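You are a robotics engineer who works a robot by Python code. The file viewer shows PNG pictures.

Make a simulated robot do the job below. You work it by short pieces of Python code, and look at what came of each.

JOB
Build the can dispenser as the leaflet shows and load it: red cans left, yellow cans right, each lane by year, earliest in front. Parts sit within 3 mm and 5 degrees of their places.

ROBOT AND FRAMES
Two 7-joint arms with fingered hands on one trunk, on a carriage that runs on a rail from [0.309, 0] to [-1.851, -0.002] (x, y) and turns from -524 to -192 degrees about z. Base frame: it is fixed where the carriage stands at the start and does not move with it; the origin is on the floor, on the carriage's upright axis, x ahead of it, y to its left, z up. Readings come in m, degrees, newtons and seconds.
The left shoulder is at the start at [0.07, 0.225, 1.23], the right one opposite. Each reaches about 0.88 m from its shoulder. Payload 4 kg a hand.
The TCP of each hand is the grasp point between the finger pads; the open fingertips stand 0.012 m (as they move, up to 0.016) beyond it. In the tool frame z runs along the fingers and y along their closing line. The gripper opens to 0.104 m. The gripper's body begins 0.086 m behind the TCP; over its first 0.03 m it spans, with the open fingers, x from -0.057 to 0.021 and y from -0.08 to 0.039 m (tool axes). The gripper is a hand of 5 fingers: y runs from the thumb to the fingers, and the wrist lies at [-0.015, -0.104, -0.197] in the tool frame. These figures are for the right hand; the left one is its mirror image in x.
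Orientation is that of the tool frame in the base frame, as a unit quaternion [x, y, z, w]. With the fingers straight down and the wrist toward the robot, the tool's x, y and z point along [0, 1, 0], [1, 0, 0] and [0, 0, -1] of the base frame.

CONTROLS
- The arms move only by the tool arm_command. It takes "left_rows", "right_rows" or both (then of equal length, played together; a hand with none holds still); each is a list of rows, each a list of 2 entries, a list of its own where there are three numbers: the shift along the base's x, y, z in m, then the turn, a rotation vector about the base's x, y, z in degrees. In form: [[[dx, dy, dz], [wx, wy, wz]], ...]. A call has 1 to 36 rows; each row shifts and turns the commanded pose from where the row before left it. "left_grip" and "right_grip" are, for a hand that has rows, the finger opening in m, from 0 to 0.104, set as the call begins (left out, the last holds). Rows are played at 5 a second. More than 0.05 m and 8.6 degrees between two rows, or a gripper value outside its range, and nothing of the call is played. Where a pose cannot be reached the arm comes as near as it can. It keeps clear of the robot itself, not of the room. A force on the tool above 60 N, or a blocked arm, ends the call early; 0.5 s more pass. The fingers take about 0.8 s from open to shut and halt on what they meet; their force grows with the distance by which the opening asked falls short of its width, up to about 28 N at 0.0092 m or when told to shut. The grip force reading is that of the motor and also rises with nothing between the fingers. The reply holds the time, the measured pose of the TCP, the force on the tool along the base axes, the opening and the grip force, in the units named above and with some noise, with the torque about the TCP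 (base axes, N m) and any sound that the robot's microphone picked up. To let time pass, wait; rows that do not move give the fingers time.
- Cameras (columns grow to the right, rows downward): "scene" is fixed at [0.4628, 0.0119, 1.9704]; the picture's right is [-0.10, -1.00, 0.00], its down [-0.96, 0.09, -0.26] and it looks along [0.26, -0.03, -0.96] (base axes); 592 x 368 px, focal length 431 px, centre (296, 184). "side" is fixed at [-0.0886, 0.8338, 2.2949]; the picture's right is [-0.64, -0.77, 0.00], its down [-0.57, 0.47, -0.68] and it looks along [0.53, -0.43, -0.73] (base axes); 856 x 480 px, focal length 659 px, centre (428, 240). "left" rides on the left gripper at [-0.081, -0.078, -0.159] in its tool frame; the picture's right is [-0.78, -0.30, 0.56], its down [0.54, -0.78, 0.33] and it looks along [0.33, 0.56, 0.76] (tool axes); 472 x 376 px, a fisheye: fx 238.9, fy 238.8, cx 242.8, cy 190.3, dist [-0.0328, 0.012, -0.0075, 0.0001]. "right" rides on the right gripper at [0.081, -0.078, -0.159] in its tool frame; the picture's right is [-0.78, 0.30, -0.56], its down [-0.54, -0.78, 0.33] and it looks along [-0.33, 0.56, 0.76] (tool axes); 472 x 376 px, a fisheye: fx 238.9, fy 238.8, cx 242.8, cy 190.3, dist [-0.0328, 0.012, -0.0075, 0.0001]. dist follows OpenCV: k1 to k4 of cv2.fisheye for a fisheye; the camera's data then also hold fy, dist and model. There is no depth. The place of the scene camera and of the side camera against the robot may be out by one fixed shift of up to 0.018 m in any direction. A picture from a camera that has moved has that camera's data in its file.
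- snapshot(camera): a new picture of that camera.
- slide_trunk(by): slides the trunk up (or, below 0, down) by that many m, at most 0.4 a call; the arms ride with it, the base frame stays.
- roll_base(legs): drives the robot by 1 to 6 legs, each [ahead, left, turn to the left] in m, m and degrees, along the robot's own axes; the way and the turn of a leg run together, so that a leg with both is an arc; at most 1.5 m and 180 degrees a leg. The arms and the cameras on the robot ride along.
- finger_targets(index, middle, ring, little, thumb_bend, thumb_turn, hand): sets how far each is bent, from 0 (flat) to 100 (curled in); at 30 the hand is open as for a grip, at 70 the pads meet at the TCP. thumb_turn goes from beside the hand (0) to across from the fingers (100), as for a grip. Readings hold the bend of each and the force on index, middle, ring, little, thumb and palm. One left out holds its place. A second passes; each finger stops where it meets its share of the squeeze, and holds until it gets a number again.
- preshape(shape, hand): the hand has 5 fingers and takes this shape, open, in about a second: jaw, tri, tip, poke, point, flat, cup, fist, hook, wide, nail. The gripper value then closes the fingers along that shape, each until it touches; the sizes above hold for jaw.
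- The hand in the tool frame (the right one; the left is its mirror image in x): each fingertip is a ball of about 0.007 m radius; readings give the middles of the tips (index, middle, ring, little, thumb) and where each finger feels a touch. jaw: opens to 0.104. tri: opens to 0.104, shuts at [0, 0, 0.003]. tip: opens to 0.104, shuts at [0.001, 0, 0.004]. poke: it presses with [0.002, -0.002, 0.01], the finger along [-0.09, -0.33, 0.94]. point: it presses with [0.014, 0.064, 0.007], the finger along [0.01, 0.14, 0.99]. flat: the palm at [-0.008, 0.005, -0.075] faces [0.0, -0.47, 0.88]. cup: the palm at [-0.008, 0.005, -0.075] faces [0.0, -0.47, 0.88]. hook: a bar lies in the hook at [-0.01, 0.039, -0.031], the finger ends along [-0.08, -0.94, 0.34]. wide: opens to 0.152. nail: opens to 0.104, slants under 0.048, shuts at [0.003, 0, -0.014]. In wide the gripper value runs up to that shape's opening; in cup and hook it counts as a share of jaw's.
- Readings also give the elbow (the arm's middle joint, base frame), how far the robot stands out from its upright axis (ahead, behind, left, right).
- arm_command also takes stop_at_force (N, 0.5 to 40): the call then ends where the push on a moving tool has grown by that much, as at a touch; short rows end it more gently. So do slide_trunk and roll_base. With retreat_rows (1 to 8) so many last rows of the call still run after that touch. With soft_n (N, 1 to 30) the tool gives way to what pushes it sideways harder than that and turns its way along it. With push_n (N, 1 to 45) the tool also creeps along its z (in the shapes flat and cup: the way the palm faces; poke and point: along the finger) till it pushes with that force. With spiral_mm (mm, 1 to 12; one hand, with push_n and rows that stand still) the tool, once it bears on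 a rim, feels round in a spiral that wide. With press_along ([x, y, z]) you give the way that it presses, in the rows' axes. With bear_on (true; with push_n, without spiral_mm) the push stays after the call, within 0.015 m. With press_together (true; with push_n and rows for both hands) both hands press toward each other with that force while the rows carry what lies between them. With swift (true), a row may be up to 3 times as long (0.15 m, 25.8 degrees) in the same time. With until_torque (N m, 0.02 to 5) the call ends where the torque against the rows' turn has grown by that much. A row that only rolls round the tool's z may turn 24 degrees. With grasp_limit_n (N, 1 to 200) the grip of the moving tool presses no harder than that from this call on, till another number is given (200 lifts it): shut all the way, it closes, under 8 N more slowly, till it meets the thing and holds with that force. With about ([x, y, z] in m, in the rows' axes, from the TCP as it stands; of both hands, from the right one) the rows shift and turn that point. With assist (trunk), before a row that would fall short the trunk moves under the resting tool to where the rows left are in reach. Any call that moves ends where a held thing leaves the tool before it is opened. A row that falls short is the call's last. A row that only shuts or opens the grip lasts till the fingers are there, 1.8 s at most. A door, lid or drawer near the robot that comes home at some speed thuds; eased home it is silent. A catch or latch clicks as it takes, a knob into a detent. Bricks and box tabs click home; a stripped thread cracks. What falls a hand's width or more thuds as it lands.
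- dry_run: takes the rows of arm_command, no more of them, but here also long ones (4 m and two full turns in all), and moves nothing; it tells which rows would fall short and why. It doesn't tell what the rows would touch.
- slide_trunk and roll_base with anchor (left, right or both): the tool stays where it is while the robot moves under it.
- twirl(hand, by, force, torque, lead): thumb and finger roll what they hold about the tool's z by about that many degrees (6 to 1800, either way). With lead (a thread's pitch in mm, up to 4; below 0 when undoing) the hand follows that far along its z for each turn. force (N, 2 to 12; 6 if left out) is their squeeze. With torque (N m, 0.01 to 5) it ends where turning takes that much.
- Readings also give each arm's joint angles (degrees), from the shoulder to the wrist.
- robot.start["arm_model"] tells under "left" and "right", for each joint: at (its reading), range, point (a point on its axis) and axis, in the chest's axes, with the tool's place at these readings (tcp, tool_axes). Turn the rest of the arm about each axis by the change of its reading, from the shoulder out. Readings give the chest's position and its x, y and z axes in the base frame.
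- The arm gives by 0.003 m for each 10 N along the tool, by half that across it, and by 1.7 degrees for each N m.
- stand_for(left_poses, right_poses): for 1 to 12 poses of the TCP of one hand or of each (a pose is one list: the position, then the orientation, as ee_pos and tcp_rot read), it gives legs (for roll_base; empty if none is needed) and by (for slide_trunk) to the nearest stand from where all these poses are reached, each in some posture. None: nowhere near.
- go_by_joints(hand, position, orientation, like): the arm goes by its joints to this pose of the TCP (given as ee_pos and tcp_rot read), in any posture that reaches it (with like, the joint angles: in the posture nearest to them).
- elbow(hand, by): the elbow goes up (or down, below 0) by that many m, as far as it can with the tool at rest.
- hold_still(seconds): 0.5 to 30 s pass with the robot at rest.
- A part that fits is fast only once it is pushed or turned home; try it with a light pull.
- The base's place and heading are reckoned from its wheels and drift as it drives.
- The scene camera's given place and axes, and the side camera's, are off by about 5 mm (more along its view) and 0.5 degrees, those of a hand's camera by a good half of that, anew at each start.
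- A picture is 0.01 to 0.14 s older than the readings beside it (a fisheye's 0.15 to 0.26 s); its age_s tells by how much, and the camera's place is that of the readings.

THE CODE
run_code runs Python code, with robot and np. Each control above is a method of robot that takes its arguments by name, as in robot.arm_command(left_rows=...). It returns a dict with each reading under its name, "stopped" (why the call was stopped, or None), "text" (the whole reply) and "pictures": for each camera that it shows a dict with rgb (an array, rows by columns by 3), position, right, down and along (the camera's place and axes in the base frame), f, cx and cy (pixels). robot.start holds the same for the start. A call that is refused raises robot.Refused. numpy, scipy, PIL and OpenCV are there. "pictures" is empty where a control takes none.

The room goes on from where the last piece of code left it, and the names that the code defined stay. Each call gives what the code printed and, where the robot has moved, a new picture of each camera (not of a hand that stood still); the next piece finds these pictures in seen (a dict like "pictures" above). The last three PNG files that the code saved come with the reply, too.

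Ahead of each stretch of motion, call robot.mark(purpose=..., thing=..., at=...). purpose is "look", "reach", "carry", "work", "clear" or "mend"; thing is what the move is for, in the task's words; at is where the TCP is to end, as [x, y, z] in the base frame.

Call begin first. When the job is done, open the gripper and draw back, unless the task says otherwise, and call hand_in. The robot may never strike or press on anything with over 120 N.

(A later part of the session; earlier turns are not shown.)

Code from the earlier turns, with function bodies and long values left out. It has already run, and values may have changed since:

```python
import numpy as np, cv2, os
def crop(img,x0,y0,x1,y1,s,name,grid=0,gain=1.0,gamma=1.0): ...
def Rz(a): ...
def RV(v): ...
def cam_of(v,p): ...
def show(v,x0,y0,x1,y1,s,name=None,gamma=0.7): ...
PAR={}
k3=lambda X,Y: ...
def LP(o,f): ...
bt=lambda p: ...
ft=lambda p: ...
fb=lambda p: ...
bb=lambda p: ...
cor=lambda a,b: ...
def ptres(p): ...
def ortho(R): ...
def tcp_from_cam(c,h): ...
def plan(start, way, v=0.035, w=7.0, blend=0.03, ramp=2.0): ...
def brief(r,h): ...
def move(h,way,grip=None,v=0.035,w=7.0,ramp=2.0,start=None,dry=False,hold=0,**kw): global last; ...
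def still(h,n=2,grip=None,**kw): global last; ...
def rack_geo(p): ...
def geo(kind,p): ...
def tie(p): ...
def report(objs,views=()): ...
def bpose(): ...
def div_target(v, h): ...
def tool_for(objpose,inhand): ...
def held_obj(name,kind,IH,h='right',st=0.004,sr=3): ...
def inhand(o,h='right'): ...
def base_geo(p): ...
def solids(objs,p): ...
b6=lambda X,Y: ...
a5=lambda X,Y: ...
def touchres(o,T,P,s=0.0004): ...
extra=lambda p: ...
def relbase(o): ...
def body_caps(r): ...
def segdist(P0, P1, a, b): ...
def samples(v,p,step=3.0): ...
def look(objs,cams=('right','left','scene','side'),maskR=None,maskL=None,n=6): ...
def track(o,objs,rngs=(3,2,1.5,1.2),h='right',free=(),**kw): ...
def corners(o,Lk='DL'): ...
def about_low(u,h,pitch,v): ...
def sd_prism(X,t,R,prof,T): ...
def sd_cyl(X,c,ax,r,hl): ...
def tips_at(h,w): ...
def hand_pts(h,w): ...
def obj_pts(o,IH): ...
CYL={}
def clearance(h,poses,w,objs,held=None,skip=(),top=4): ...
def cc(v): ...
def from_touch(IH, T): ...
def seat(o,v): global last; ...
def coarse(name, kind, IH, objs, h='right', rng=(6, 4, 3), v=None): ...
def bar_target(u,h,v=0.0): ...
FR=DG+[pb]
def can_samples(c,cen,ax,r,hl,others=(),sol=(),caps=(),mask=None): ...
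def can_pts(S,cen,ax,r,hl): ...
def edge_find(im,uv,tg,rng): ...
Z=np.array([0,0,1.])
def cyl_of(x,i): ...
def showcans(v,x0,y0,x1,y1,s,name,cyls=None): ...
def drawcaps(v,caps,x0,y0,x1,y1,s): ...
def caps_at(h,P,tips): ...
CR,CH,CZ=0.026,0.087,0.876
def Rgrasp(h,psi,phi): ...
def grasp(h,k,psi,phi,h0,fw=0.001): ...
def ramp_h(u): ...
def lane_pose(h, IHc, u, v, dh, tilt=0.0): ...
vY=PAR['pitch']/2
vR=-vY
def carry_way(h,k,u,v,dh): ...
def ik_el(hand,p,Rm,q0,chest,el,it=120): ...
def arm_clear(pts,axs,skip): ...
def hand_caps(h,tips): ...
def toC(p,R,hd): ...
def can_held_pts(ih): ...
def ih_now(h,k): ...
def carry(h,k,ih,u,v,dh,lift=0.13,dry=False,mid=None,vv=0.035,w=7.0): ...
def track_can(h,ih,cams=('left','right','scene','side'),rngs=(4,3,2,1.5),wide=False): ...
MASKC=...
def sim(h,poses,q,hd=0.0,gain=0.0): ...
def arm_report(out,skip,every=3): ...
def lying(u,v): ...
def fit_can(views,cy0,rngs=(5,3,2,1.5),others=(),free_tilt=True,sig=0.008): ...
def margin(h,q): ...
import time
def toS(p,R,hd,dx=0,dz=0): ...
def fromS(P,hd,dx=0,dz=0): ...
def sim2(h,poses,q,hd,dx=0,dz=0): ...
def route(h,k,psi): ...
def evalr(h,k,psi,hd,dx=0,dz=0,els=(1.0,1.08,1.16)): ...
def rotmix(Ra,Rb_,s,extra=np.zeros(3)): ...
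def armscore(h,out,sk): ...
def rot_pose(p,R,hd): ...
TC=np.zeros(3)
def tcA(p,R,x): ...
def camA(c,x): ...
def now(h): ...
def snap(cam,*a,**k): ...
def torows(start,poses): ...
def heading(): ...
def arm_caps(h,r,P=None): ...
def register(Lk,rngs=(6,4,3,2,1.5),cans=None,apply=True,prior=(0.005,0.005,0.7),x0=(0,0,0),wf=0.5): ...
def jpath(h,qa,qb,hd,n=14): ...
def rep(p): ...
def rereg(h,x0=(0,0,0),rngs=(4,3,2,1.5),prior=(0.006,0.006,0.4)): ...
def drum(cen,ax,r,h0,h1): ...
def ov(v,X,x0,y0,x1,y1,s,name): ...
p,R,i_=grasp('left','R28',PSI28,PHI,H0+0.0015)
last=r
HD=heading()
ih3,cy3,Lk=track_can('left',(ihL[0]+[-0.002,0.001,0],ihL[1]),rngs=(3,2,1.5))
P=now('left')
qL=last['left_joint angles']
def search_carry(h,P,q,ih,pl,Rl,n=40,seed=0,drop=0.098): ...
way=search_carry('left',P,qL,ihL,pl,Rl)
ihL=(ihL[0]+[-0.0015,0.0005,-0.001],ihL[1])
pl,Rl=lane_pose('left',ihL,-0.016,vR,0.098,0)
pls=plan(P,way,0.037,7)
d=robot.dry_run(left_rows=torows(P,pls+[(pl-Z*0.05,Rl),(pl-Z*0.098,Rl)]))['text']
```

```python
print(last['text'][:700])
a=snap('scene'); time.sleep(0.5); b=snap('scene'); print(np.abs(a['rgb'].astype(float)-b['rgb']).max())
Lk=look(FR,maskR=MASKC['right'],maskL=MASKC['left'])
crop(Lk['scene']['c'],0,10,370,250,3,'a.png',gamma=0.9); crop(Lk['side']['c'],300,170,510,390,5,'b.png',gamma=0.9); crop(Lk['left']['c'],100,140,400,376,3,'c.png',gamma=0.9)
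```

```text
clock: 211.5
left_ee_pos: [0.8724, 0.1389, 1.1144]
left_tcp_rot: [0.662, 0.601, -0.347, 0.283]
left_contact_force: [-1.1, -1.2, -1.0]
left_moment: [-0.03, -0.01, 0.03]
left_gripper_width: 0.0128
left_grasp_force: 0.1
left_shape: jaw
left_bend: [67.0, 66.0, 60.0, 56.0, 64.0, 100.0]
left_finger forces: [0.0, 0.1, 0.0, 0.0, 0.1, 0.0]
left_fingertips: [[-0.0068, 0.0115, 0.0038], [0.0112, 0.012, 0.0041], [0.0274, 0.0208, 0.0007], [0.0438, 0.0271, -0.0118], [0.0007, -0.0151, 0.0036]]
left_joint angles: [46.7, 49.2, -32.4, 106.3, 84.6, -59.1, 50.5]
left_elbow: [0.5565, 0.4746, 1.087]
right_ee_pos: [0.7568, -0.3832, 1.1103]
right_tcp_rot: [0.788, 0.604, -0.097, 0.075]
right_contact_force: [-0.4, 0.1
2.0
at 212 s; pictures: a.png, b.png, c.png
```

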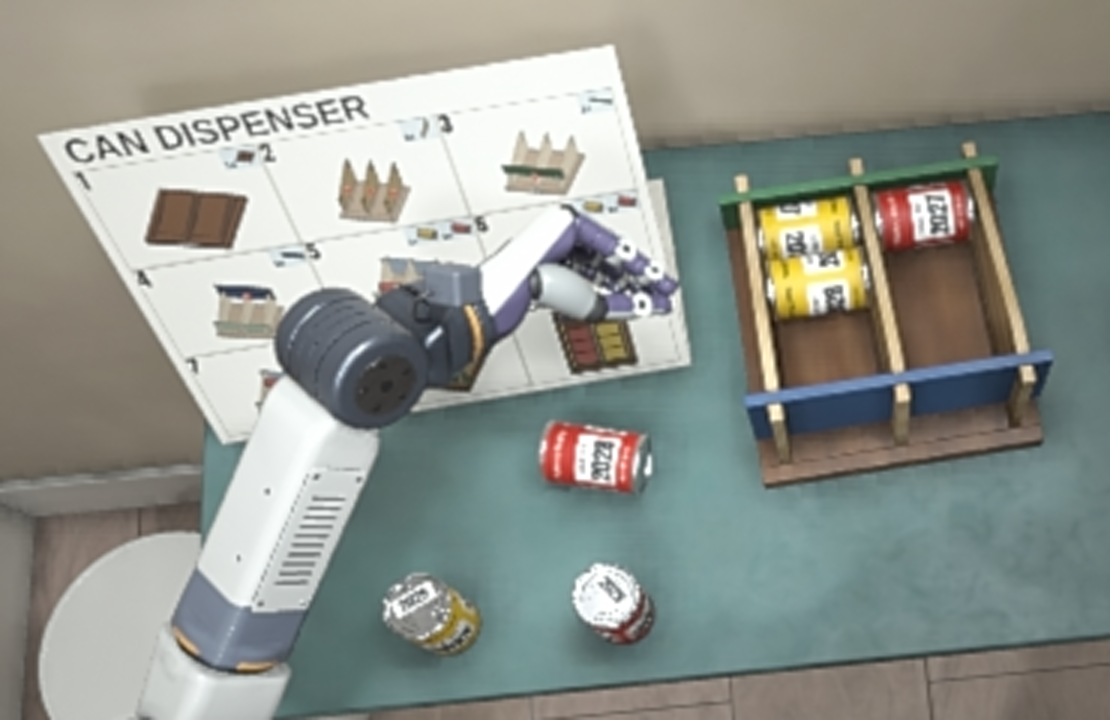

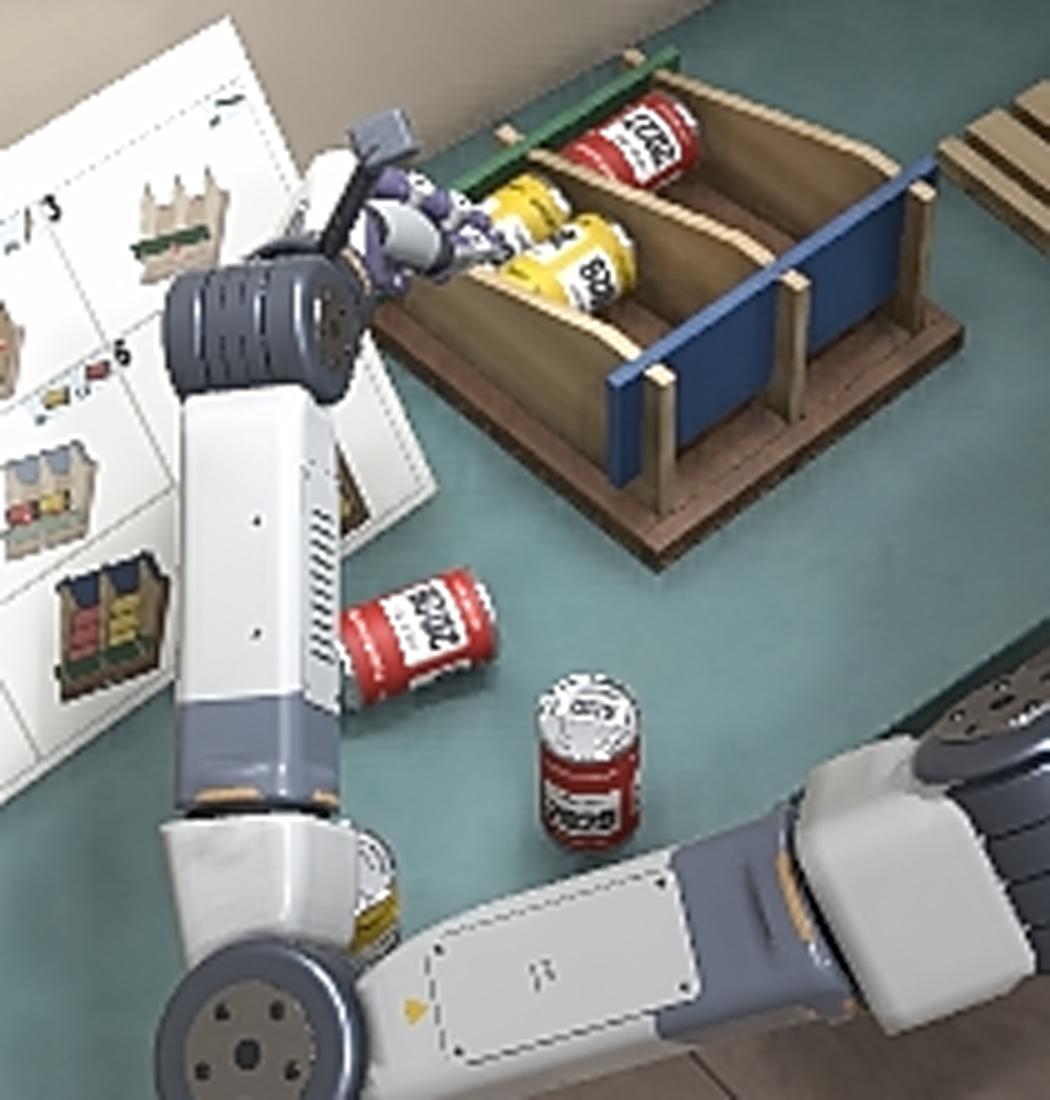

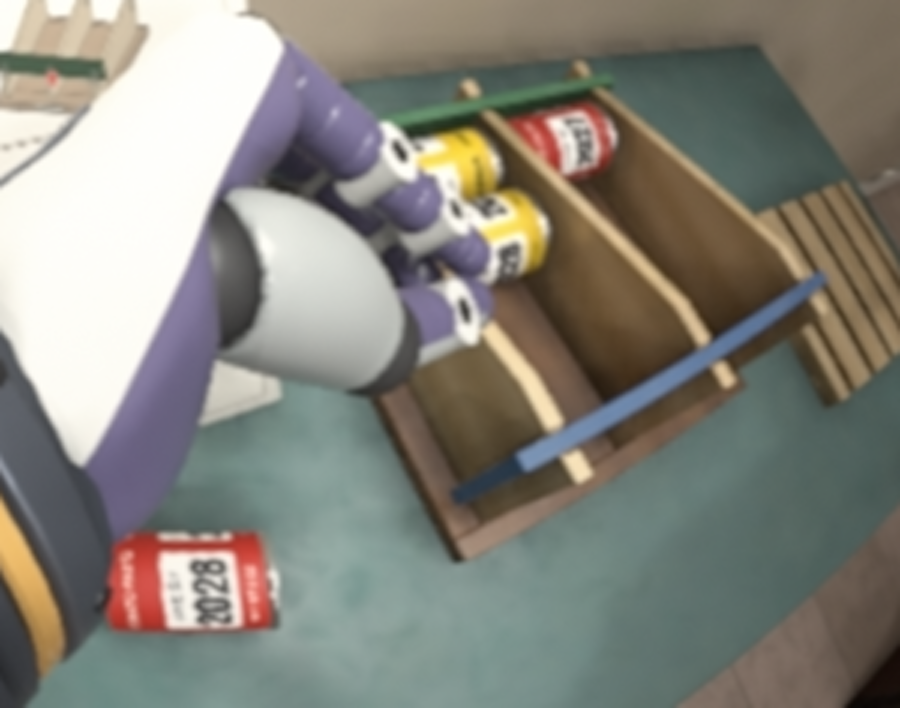

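```python
def ray(v,uv):
    c=cam_of(v,PAR); d=np.array(c['along'])+np.array(c['right'])*(uv[0]-c['cx'])/c['f']+np.array(c['down'])*(uv[1]-c['cy'])/c['f']; return np.array(c['position']),d
def onplane(v,uv,z):
    o,d=ray(v,uv); return o+d*(z-o[2])/d[2]
c0=onplane(Lk['scene'],(198.3,162.2),0.877+0.026); print(c0)
cyF=(c0,Rz(-12)@[0,1,0],CR,CH/2)
cyF=fit_can([Lk['scene'],Lk['side']],cyF,rngs=(4,3,2,1.5),sig=(0.01,0.01,0.001)); print(cyF)
r=robot.hold_still(seconds=0.5); last=r; print(r['clock'])
Lk=look(FR,maskR=MASKC['right'],maskL=MASKC['left'])
cyG=fit_can([Lk['scene'],Lk['side']],cyF,rngs=(4,3,2,1.5),sig=(0.01,0.01,0.001)); print(cyG)
showcans(Lk['scene'],120,110,280,240,6,'a.png',[cyG]); showcans(Lk['left'],100,240,260,376,6,'b.png',[cyG])
```

```text
[0.8243 0.2252 0.903 ]
n [63, 32] res 0.26 moved [ 2.9  0.3 -3.6] [-0.1 -2.5]
(array([0.8272, 0.2255, 0.8994]), array([0.2067, 0.9774, 0.0439]), 0.025599999999999998, 0.0435)
212.8
n [64, 32] res 0.23 moved [-0.9  0.2 -0.2] [ 0.  -0.6]
(array([0.8263, 0.2257, 0.8992]), array([0.2066, 0.9769, 0.0548]), 0.025599999999999998, 0.0435)
at 213 s; pictures: scene, left, side, a.png, b.png
```

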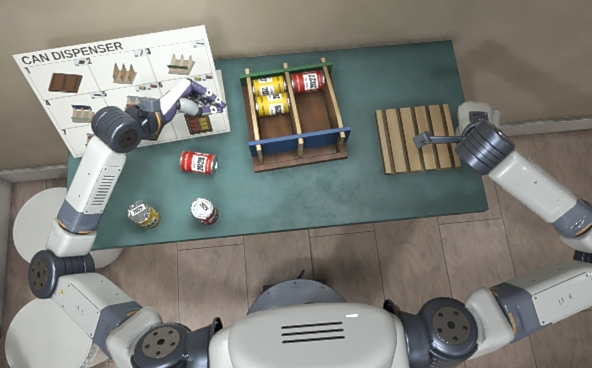

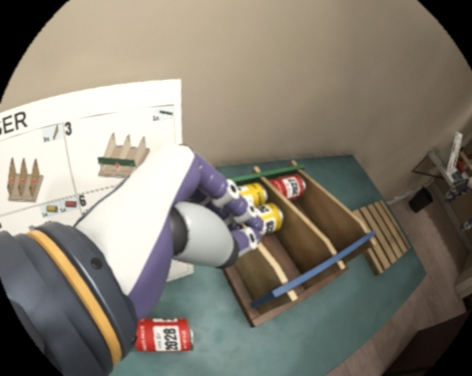

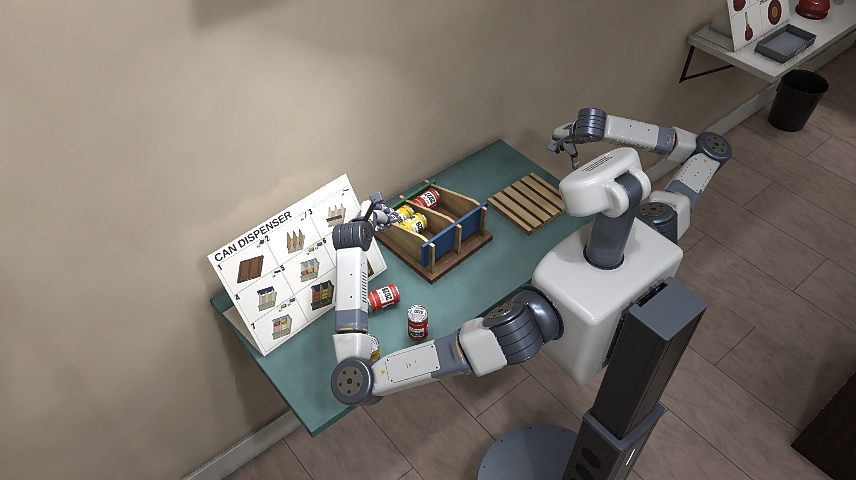

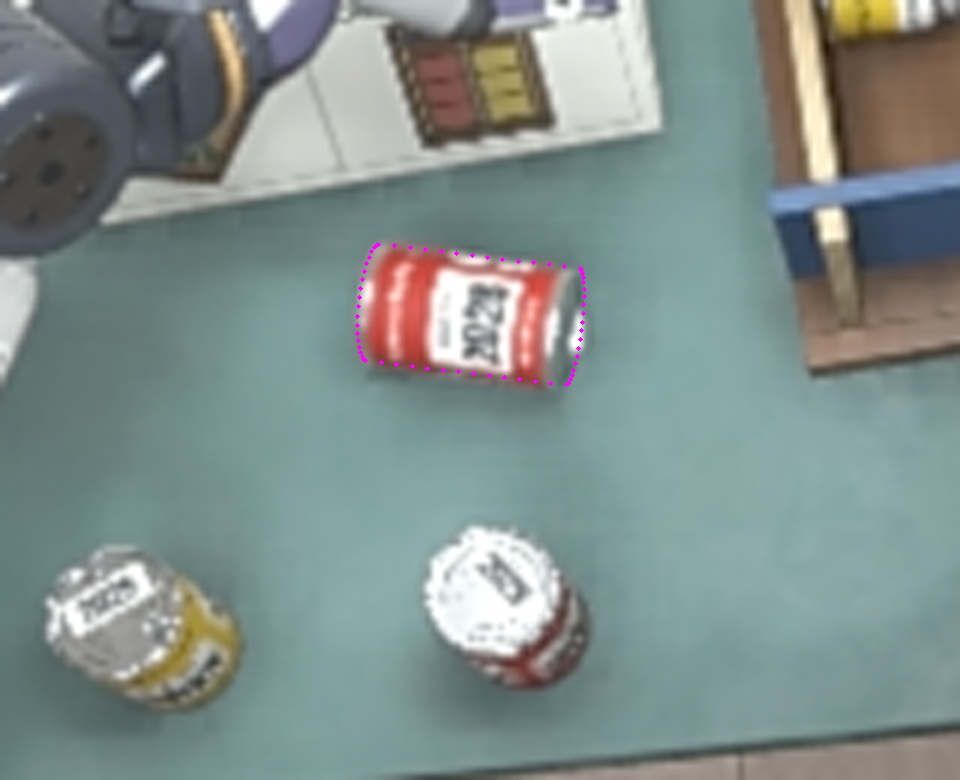

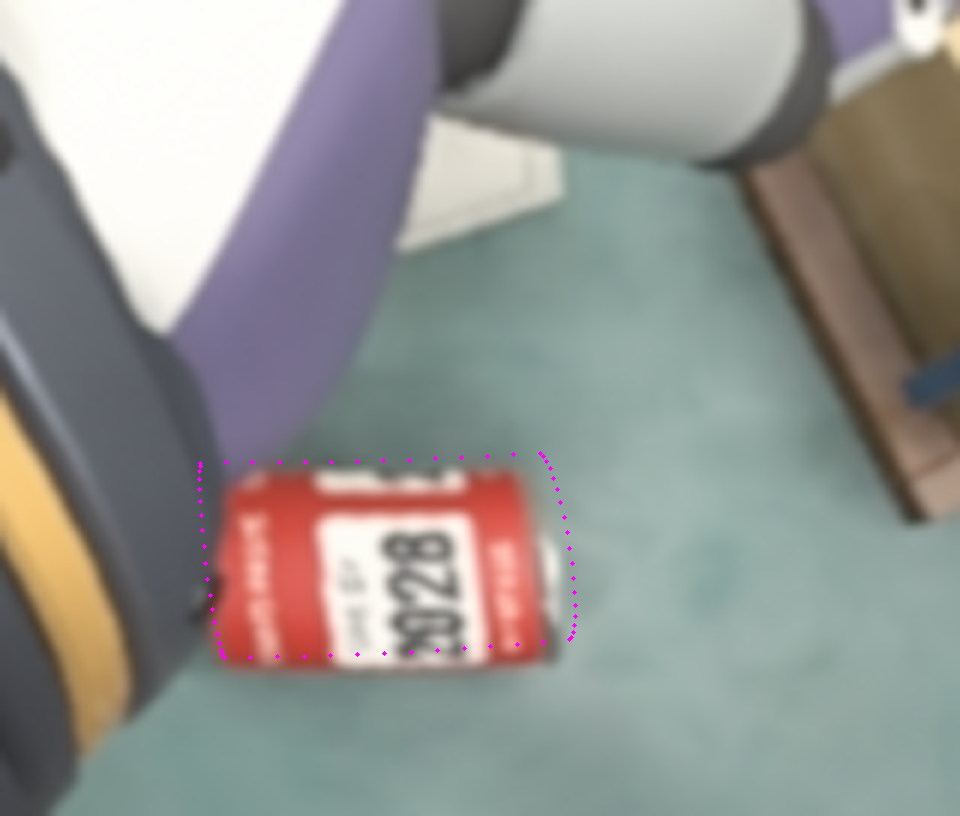

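```python
cyG=fit_can([Lk['scene'],Lk['side']],(np.array([0.8245,0.2252,0.903]),Rz(-12)@[0,1,0],CR,CH/2),rngs=(3,2,1.5),sig=(0.01,0.01,0.0001)); aF=cyG[1].copy(); aF[2]=0; aF/=np.linalg.norm(aF)
CYL['R28']=(cyG[0],aF,CR,CH/2); print(CYL['R28'])
def ih_of(xc,lean,wrap):
    # left hand: can centre at tool x=xc; the axis passes the thumb's x=0 at z=0.0035-wrap
    t=np.tan(np.radians(lean)); a=np.array([-1,0,-t]); a/=np.linalg.norm(a)
    return np.array([xc,-0.002,0.0035-wrap+xc*t]),a
for lean in (6,8,10,12.5):
    for xc in (0.006,0.008,0.010,0.012):
        i_=ih_of(xc,lean,0.0025); pl,Rl=lane_pose('left',i_,-0.016,vR,0.002)
        print(lean,xc,clearance('left',[(pl+Z*z,Rl) for z in np.arange(0,0.12,0.02)],0.063,FR,top=3))
```

```text
n [60, 29] res 0.25 moved [-0.2  0.9 -0. ] [ 0.9 -0.2]
(array([0.8243, 0.2261, 0.903 ]), array([0.2234, 0.9747, 0.    ]), 0.026, 0.0435)
6 0.006 [(3.8, 'p2', 'little1', 0), (10.4, 'R27L', 'index1', 0), (15.1, 'p3', 'index0', 0)]
6 0.008 [(5.8, 'p2', 'little1', 0), (10.4, 'R27L', 'index1', 0), (13.2, 'p3', 'index0', 0)]
6 0.01 [(7.8, 'p2', 'little1', 0), (10.4, 'R27L', 'index1', 0), (11.3, 'p3', 'index0', 0)]
6 0.012 [(9.3, 'p3', 'index0', 0), (9.8, 'p2', 'little1', 0), (10.4, 'R27L', 'index1', 0)]
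8 0.006 [(5.2, 'p2', 'little1', 0), (10.3, 'R27L', 'index1', 0), (13.5, 'p3', 'index0', 0)]
8 0.008 [(7.2, 'p2', 'little1', 0), (10.3, 'R27L', 'index1', 0), (11.5, 'p3', 'index0', 0)]
8 0.01 [(9.2, 'p2', 'little1', 0), (9.6, 'p3', 'index0', 0), (10.3, 'R27L', 'index1', 0)]
8 0.012 [(7.7, 'p3', 'index0', 0), (10.3, 'R27L', 'index1', 0), (11.2, 'p2', 'little1', 0)]
10 0.006 [(6.1, 'p2', 'little2', 0), (10.2, 'R27L', 'index1', 0), (11.2, 'p3', 'thumb0', 0)]
10 0.008 [(8.1, 'p2', 'little2', 0), (9.3, 'p3', 'thumb0', 0), (10.2, 'R27L', 'index1', 0)]
10 0.01 [(7.3, 'p3', 'thumb0', 0), (10.2, 'R27L', 'index1', 0), (10.2, 'p2', 'little2', 0)]
10 0.012 [(5.4, 'p3', 'thumb0', 0), (10.2, 'R27L', 'index1', 0), (12.2, 'p2', 'little2', 0)]
12.5 0.006 [(7.3, 'p2', 'little2', 0), (8.1, 'p3', 'thumb0', 0), (10.0, 'R27L', 'index1', 0)]
12.5 0.008 [(6.2, 'p3', 'thumb0', 0), (9.3, 'p2', 'little2', 0), (10.0, 'R27L', 'index1', 0)]
12.5 0.01 [(4.2, 'p3', 'thumb0', 0), (10.0, 'R27L', 'index1', 0), (11.4, 'p2', 'little2', 0)]
12.5 0.012 [(2.3, 'p3', 'thumb0', 0), (10.0, 'R27L', 'index1', 0), (13.4, 'p2', 'little2', 0)]
at 213 s; pictures: none, as the robot has not moved
```

```python
def top_pose(i_,cen,aw,tilt=0):
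    a=i_[1]; y=np.array([0,1.,0]); y=y-a*(y@a); y/=np.linalg.norm(y); yw=np.cross(Z,aw); yw=yw if yw[0]>0 else -yw
    yw=yw*np.cos(np.radians(tilt))-Z*np.sin(np.radians(tilt))
    R=np.stack([aw,yw,np.cross(aw,yw)],1)@np.stack([a,y,np.cross(a,y)],1).T
    return cen-R@i_[0],R
ihL=ih_of(0.009,7,0.0025); ihL[0][1]=0
p,R=top_pose(ihL,CYL['R28'][0],-aF); print(p,R.round(2))
P=now('left'); qL=last['left_joint angles']
print(clearance('left',[(p+Z*z,R) for z in np.arange(0,0.12,0.02)],0.074,FR,skip=['R28'],top=4))
way=[(p+Z*0.10,R),(p,R)]
pls=plan(P,way,0.03,7); print(len(pls),clearance('left',pls,0.074,FR,skip=['R28'],top=4)); out=sim('left',pls,qL,hd=HD); arm_report(out,['R28'],1)
print(robot.dry_run(left_rows=torows(P,pls))['text'])
```

```text
[0.8222 0.2172 0.904 ] [[ 0.22  0.97  0.03]
 [ 0.97 -0.22  0.12]
 [ 0.12  0.   -0.99]]
[(15.0, 'table', 'index2', 0), (31.6, 'leaflet', 'ring1', 0), (49.9, 'R29', 'thumb0', 0), (94.3, 'pb', 'palm', 0)]
14 [(15.0, 'table', 'index2', 13), (31.6, 'leaflet', 'ring1', 13), (49.9, 'R29', 'thumb0', 13), (94.3, 'pb', 'palm', 13)]
0 [ 47.  50. -33. 106.  84. -60.  49.] err 0.000 elbow [0.55 0.48 1.09] (136, 'Y29') (138, 'Y29', 'forearm')
1 [ 48.  51. -34. 108.  82. -62.  49.] err 0.000 elbow [0.55 0.48 1.1 ] (142, 'Y29') (145, 'Y29', 'forearm')
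2 [ 49.  52. -36. 109.  78. -65.  48.] err 0.000 elbow [0.55 0.49 1.1 ] (149, 'Y29') (151, 'Y29', 'forearm')
3 [ 51.  53. -38. 111.  74. -67.  47.] err 0.000 elbow [0.55 0.49 1.11] (155, 'Y29') (157, 'Y29', 'forearm')
4 [ 52.  54. -41. 114.  70. -70.  46.] err 0.000 elbow [0.55 0.49 1.11] (160, 'Y29') (160, 'Y29', 'forearm')
5 [ 53.  54. -43. 116.  65. -73.  46.] err 0.000 elbow [0.55 0.49 1.12] (163, 'Y29') (162, 'Y29', 'forearm')
6 [ 53.  55. -46. 118.  60. -76.  45.] err 0.000 elbow [0.55 0.5  1.12] (164, 'Y29') (162, 'Y29', 'forearm')
7 [ 54.  55. -48. 120.  55. -79.  44.] err 0.000 elbow [0.55 0.49 1.12] (164, 'Y29') (160, 'Y29', 'forearm')
8 [ 54.  55. -52. 122.  49. -82.  44.] err 0.000 elbow [0.55 0.49 1.12] (163, 'Y29') (156, 'Y29', 'forearm')
9 [ 53.  54. -54. 123.  44. -82.  43.] err 0.000 elbow [0.55 0.49 1.11] (160, 'Y29') (146, 'Y29', 'forearm')
10 [ 50.  54. -56. 123.  40. -80.  44.] err 0.000 elbow [0.54 0.49 1.1 ] (158, 'Y29') (130, 'Y29', 'forearm')
11 [ 47.  54. -58. 121.  37. -76.  45.] err 0.000 elbow [0.54 0.49 1.09] (155, 'Y29') (109, 'R29', 'drum')
12 [ 45.  54. -59. 120.  34. -74.  45.] err 0.000 elbow [0.53 0.49 1.09] (152, 'Y29') (87, 'R29', 'drum')
13 [ 44.  54. -59. 119.  33. -73.  45.] err 0.000 elbow [0.53 0.49 1.08] (152, 'Y29') (79, 'R29', 'drum')
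every row is in reach
left fingertips at the last pose, as now bent (base frame): [[0.826, 0.208, 0.901], [0.827, 0.223, 0.904], [0.832, 0.239, 0.908], [0.838, 0.25, 0.922], [0.82, 0.214, 0.904]]
at 213 s; pictures: scene, side
```

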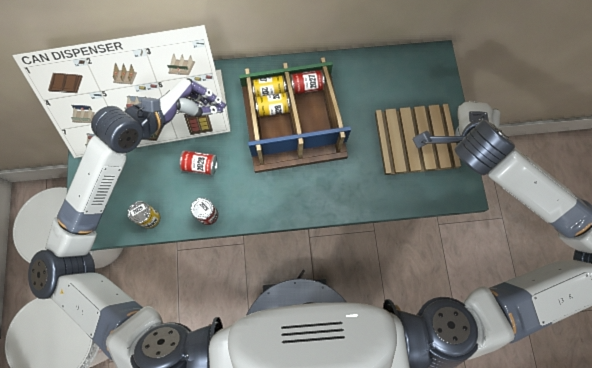

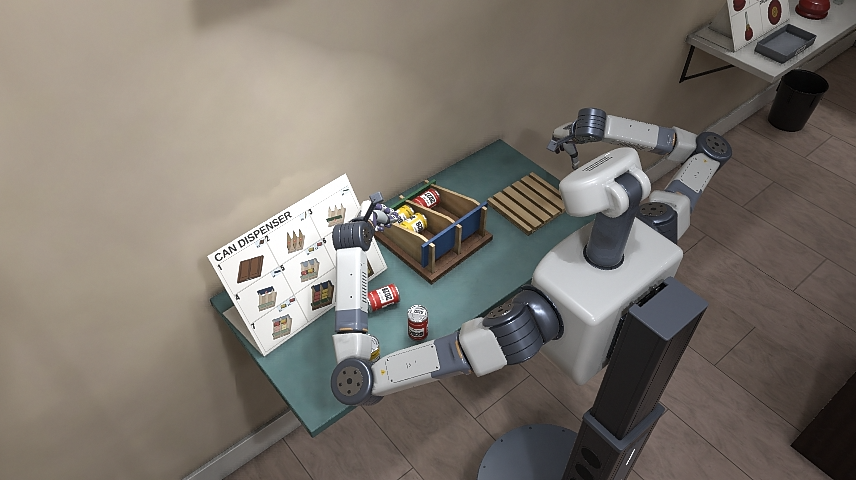

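```python
robot.mark(purpose='mend',thing='red 2028 can',at=rep(p))
r=move('left',[(p+Z*0.10,R),(p+Z*0.055,R)],grip=0.076,v=0.028,w=7,hold=2)
Lk=look(FR,maskR=MASKC['right'],maskL=MASKC['left'])
x=register({'left':Lk['left']},apply=False,rngs=(4,3,2,1.5),cans=['R29','Y29'],prior=(0.004,0.004,0.3))
cyH=fit_can([Lk['left'],Lk['scene'],Lk['side']],CYL['R28'],rngs=(4,3,2,1.5),sig=(0.005,0.005,0.001)); print(cyH)
showcans(Lk['left'],140,130,400,376,4,'a.png',[cyH]); show(Lk['left'],200,20,472,376,3,'b.png')
```

```text
left stop: None | t 215.9 F [-1.1, 0.3, 0.5] M [0.02, 0.02, -0.01] w 0.0776 gf 0.0 ff [0.0, 0.1, 0.0, 0.1, 0.0, 0.0] q [48.8, 53.6, -55.6, 122.5, 39.2, -79.8, 43.9]
    ["left joints allow a turn about the tool's z of: [220.0, -50.0]"]
   tcp [0.8219 0.2161 0.9595] rot vs down (zyx) [-12.88   0.1    7.06]
reg [ 1.4 -2. ] -0.04 views [ 0.09 -0.12 -0.55 -0.06 -0.03  0.01] n [569] 41 med 0.12 inl 475
n [39, 16] res 0.22 moved [-1.   0.4 -0.1] [ 0.8 -0.8]
(array([0.8232, 0.2266, 0.9029]), array([0.2364, 0.9715, 0.0147]), 0.025599999999999998, 0.0435)
at 216 s; pictures: scene, left, side, a.png, b.png
```

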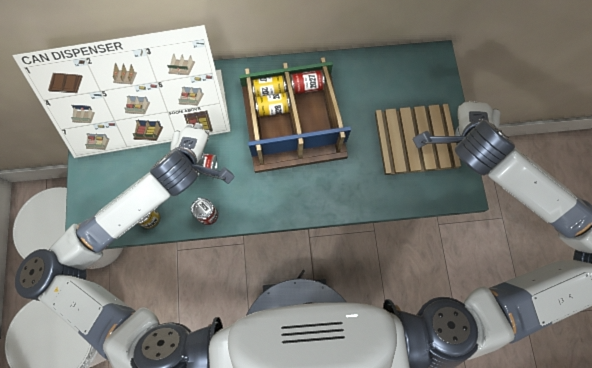

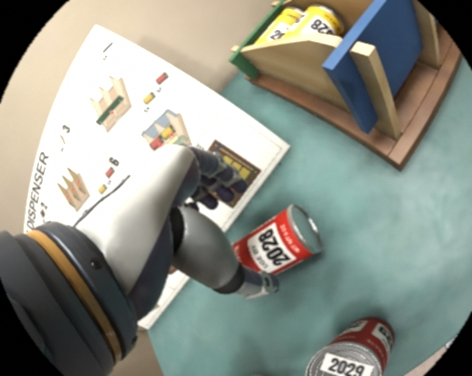

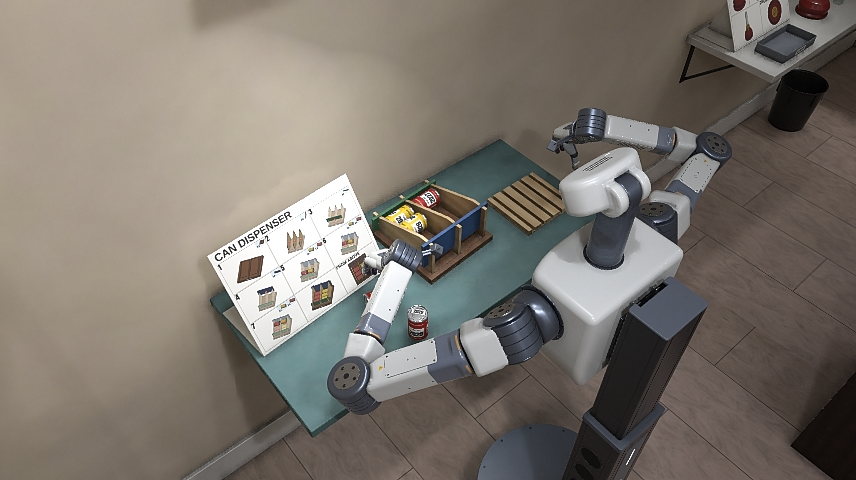

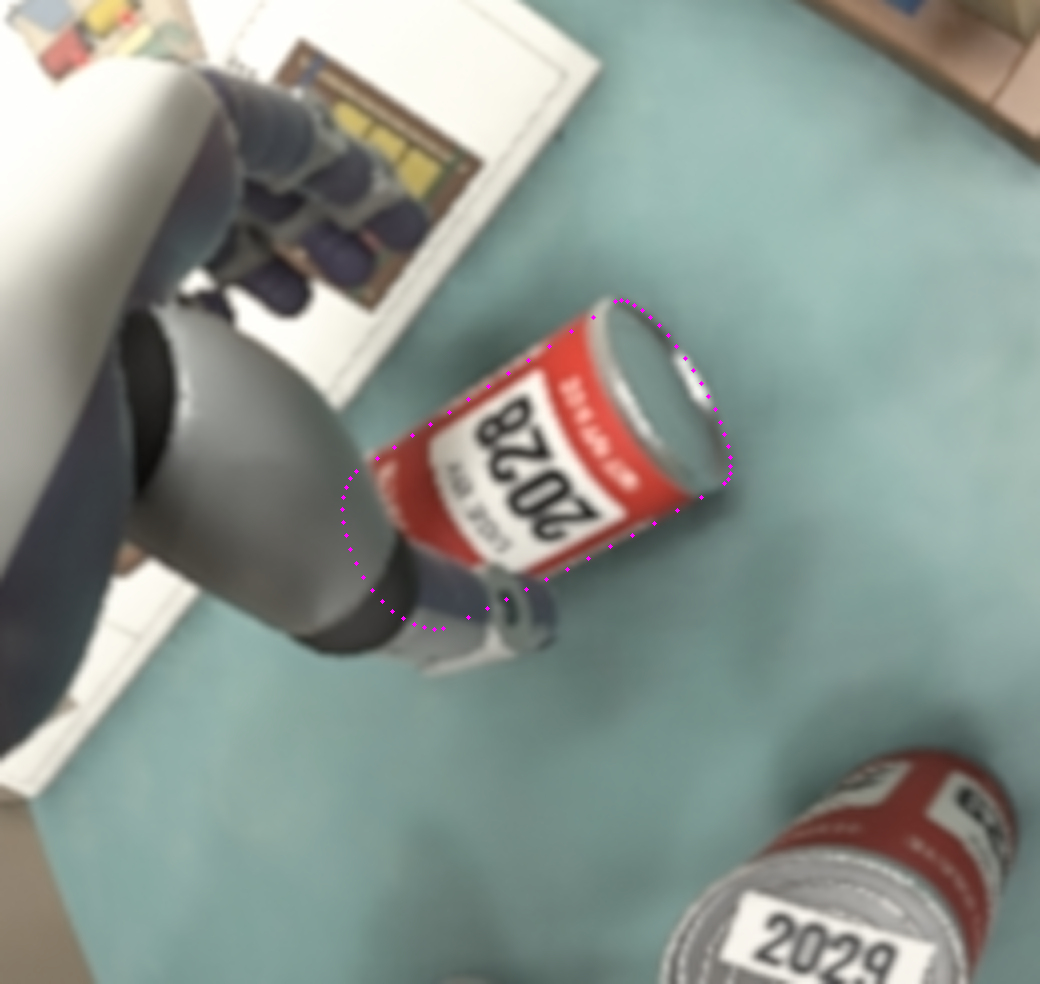

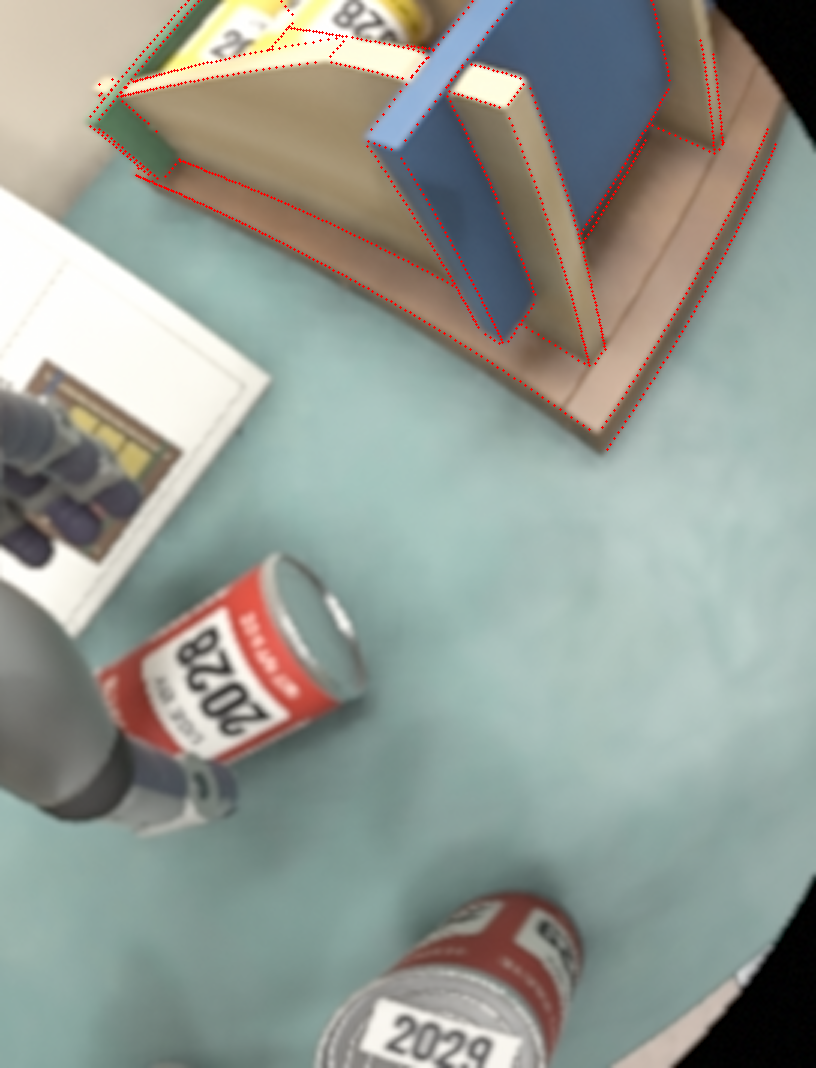

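```python
TC[:]=np.r_[Rz(x[2])[:2,:2]@TC[:2]+x[:2],TC[2]+x[2]]; HD=heading(); ch=np.array([0.3034+TC[0],0.0005,1.232]); print(TC)
aF=cyH[1].copy(); aF[2]=0; aF/=np.linalg.norm(aF); CYL['R28']=(np.r_[cyH[0][:2],0.903],aF,CR,CH/2)
p,R=top_pose(ihL,CYL['R28'][0],-aF)
r=move('left',[(p+Z*0.035,R),(p,R)],v=0.012,w=3,ramp=2,hold=2); P=now('left'); print(P[0]-p)
c_,a_=P[1].T@(CYL['R28'][0]-P[0]),P[1].T@(-aF); print(c_,a_,'axis z at thumb',c_[2]-c_[0]*a_[2]/a_[0])
r=still('left',7,grip=0.0,grasp_limit_n=20); print(last['left_touch'],last['left_fingertips'],last['left_bend'])
P=now('left'); ihL=(P[1].T@(CYL['R28'][0]-P[0]),P[1].T@(-aF)); print(ihL)
ih2,cy2,Lk=track_can('left',ihL,rngs=(3,2,1.5)); print(ih2)
showcans(Lk['left'],140,130,320,320,5,'a.png',[cy2])
```

```text
[0.0019 0.0007 0.078 ]
left stop: None | t 217.8 F [0.0, 0.2, 0.6] M [0.0, 0.0, -0.01] w 0.0776 gf 0.1 ff [0.0, 0.0, 0.1, 0.1, 0.0, 0.0] q [43.2, 54.1, -58.9, 119.5, 33.0, -72.0, 44.3]
    ["left joints allow a turn about the tool's z of: [210.0, -60.0]"]
   tcp [0.8227 0.2189 0.9033] rot vs down (zyx) [-13.95  -0.05   7.11]
[ 0.0016  0.0012 -0.0007]
[ 0.0075 -0.0013  0.0013] [-0.9923  0.0047 -0.1237] axis z at thumb 0.0003406127951008004
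left stop: None | t 220.2 F [-0.1, 0.4, 0.5] M [0.01, -0.02, 0.03] w 0.0445 gf 19.9 ff [10.7, 5.6, 2.9, 0.0, 19.3, 0.1] q [43.2, 54.1, -58.9, 119.5, 33.0, -72.0, 44.3]
    ["left joints allow a turn about the tool's z of: [210.0, -60.0]"]
   tcp [0.8226 0.219  0.9035] rot vs down (zyx) [-13.93  -0.06   7.09]
[[-0.0058, 0.0245, 0.0029], [0.0107, 0.025, 0.0028], [0.0282, 0.0251, 0.0003], None, [-0.0006, -0.0268, 0.0019]] [[-0.0057, 0.0296, 0.0044], [0.0104, 0.0298, 0.0038], [0.0278, 0.0306, 0.0004], [0.043, 0.0406, -0.0127], [-0.0006, -0.0321, 0.004]] [53.0, 52.0, 53.0, 45.0, 55.0, 100.0]
(array([ 0.0074, -0.0012,  0.0014]), array([-0.9923,  0.0044, -0.1234]))
can rel base mm [-95.  265.2   5.9] yaw -16.5 tilt -3.2 n [28, 25, 11] res 0.2 moved [-0.   0.2  1.9]
  view left72 [-1.0, -0.8, 0.6] [-0.05, -0.04, -0.02]
  view right72 [-0.9, 0.9, 0.8] [0.07, 0.01, 0.11]
(array([ 0.0078, -0.0013, -0.0004]), array([-0.9836,  0.0204, -0.179 ]))
at 220 s; pictures: scene, left, side, a.png
```

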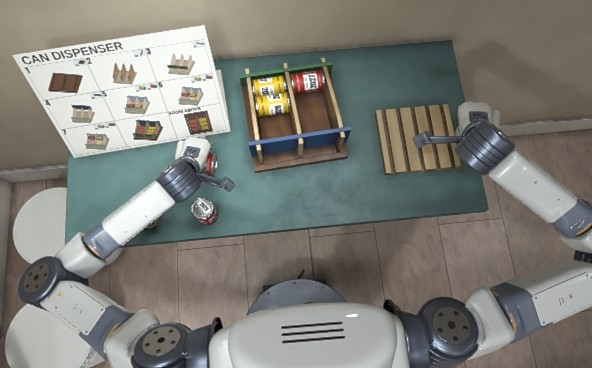

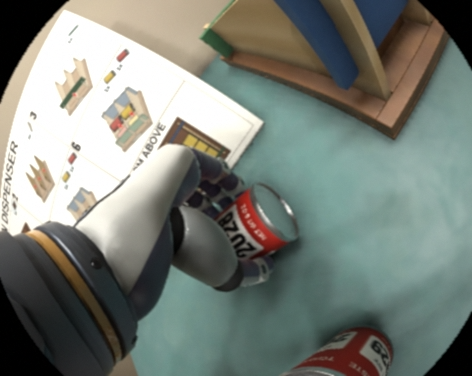

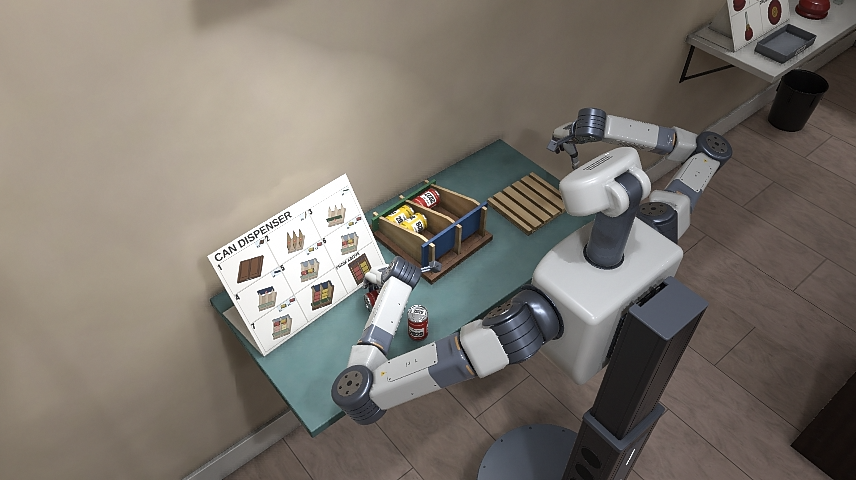

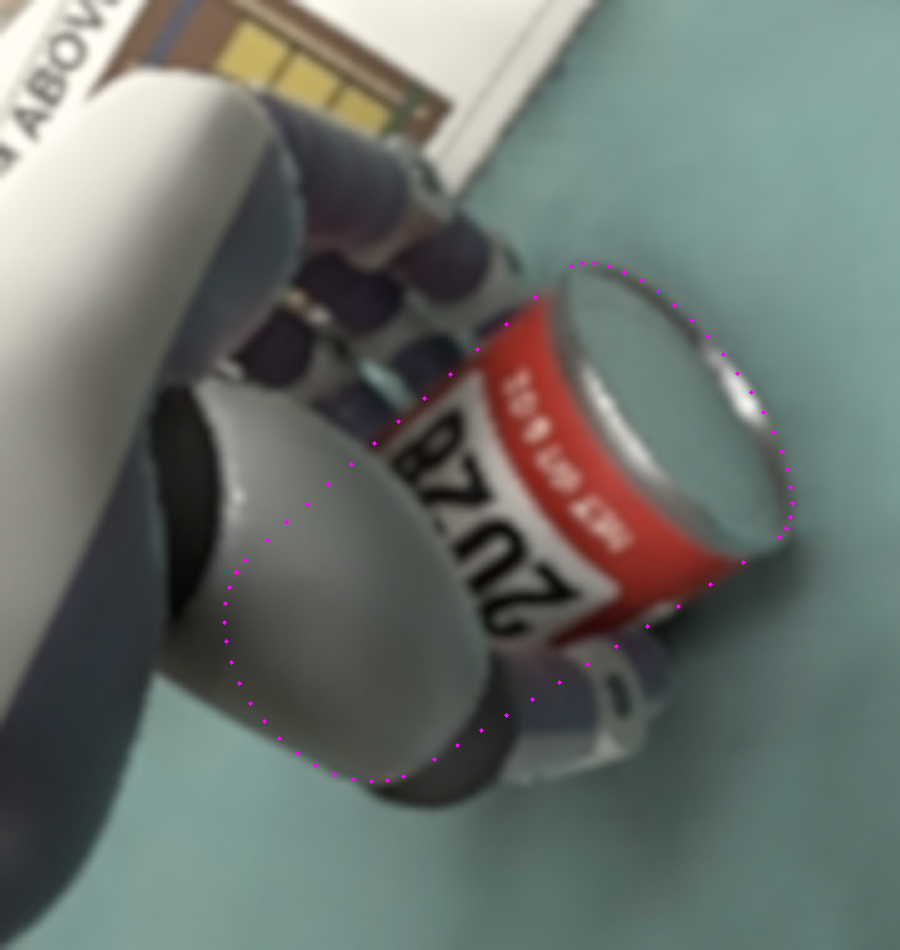

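```python
CYL.pop('R28',None); ihL=(np.array([0.0076,-0.0012,0.0008]),ihL[1])
def gap(h): t=np.array(last[h+'_fingertips']); return np.round((t[:3,1]-t[4,1])*1e3,1), last[h+'_finger forces'], last[h+'_gripper_width']
g0=gap('left'); P=now('left')
pl,Rl=lane_pose('left',ihL,-0.015,vR,0.098,0)
robot.mark(purpose='carry',thing='red 2028 can',at=rep(pl-Z*0.098))
r=move('left',[(P[0]+Z*0.035,P[1])],v=0.012,ramp=2); g1=gap('left'); print(g0,g1)
if r['stopped'] is None and abs(g1[2]-g0[2])<0.0015:
    P=now('left'); qL=last['left_joint angles']
    way=[(np.r_[P[0][:2],1.055],P[1]),(np.r_[pl[:2],1.062],Rl),(pl,Rl)]
    pls=plan(P,way,0.025,5,ramp=3); cl=clearance('left',pls,0.052,FR,held=can_held_pts(ihL),top=4); print(len(pls),cl); arm_report(sim('left',pls,qL,hd=HD),[],5)
    d=robot.dry_run(left_rows=torows(P,pls+[(pl-Z*0.05,Rl),(pl-Z*0.098,Rl)]))['text']; print(d)
    if 'every row is in reach' in d and cl[0][0]>10:
        r=move('left',way,v=0.025,w=5,ramp=3,hold=2); print(gap('left'))
        rereg('left',x0=(0,0,0))
        ih3,cy3,Lk=track_can('left',ihL); print(ih3)
        showcans(Lk['left'],100,80,350,340,4,'a.png',[cy3]); showcans(Lk['side'],370,150,510,290,7,'b.png',[cy3]); show(Lk['left'],100,20,460,376,3,'c.png')
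```

```text
left stop: None | t 221.5 F [0.3, 0.0, -1.7] M [-0.02, -0.01, 0.01] w 0.0445 gf 19.8 ff [10.5, 6.0, 3.0, 0.1, 19.6, 0.0] q [46.4, 54.6, -56.7, 121.9, 37.3, -76.1, 43.4]
    ["left joints allow a turn about the tool's z of: [220.0, -50.0]"]
   tcp [0.8219 0.2182 0.9377] rot vs down (zyx) [-13.95   0.03   7.05]
(array([61.7, 61.9, 62.7]), [10.7, 5.6, 2.9, 0.0, 19.3, 0.1], 0.0445) (array([60.3, 61.1, 61.4]), [10.5, 6.0, 3.0, 0.1, 19.6, 0.0], 0.0445)
22 [(17.1, 'p3', 'held', 21), (17.6, 'p2', 'held', 21), (23.1, 'p1', 'held', 10), (27.2, 'pb', 'held', 9)]
0 [ 47.  55. -56. 122.  38. -76.  43.] err 0.000 elbow [0.54 0.49 1.1 ] (157, 'Y29') (117, 'R29', 'drum')
5 [ 59.  53. -51. 124.  50. -89.  42.] err 0.000 elbow [0.57 0.49 1.13] (156, 'Y29') (165, 'Y29', 'forearm')
10 [  67.   31.  -58.  113.   41. -101.   52.] err 0.000 elbow [0.65 0.39 1.12] (95, 'Y29') (119, 'Y29', 'forearm')
15 [  73.   10.  -64.   92.   34. -104.   60.] err 0.000 elbow [0.7  0.26 1.14] (112, 'R29') (136, 'R29', 'forearm')
20 [ 75.  -5. -68.  72.  30. -99.  63.] err 0.000 elbow [0.7  0.18 1.15] (122, 'R29') (146, 'R29', 'forearm')
21 [ 75.  -5. -68.  72.  30. -99.  63.] err 0.000 elbow [0.7  0.18 1.15] (119, 'R29') (143, 'R29', 'forearm')
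every row is in reach
left fingertips at the last pose, as now bent (base frame): [[0.953, -0.097, 0.936], [0.953, -0.08, 0.938], [0.952, -0.065, 0.944], [0.962, -0.049, 0.958], [0.892, -0.095, 0.937]]
left stop: None | t 226.6 F [0.2, 0.6, -1.2] M [-0.01, -0.02, -0.02] w 0.0444 gf 20.0 ff [10.3, 5.8, 2.5, 0.0, 18.7, 0.0] q [81.9, -2.7, -78.4, 72.6, 40.9, -94.5, 70.0]
    ["left joints allow a turn about the tool's z of: [110.0, -40.0]"]
   tcp [ 0.924  -0.0919  1.0385] rot vs down (zyx) [ 3.47 -0.01  6.96]
(array([60.3, 61.1, 61.4]), [10.3, 5.8, 2.5, 0.0, 18.7, 0.0], 0.0444)
reg [-0.4  1.3] 0.02 views [-0.01  0.04 -2.32 -0.21 -0.07 -0.  ] n [765] 0 med 0.3 inl 325
TC [0.0014 0.002  0.0939]
can rel base mm [-16.4 -49.9 137.8] yaw 1.7 tilt -2.6 n [29] res 0.22 moved [ 0.3  0.2 -1.8]
  view left74 [0.2, -0.1, -1.8] [-0.21, -0.01, 0.01]
  view right74 [-0.6, 0.3, 0.7] [-0.01, -0.02, 0.05]
(array([ 0.0076, -0.0009,  0.0026]), array([-0.9856,  0.0344, -0.1657]))
at 227 s; pictures: scene, left, side, a.png, b.png, c.png
```

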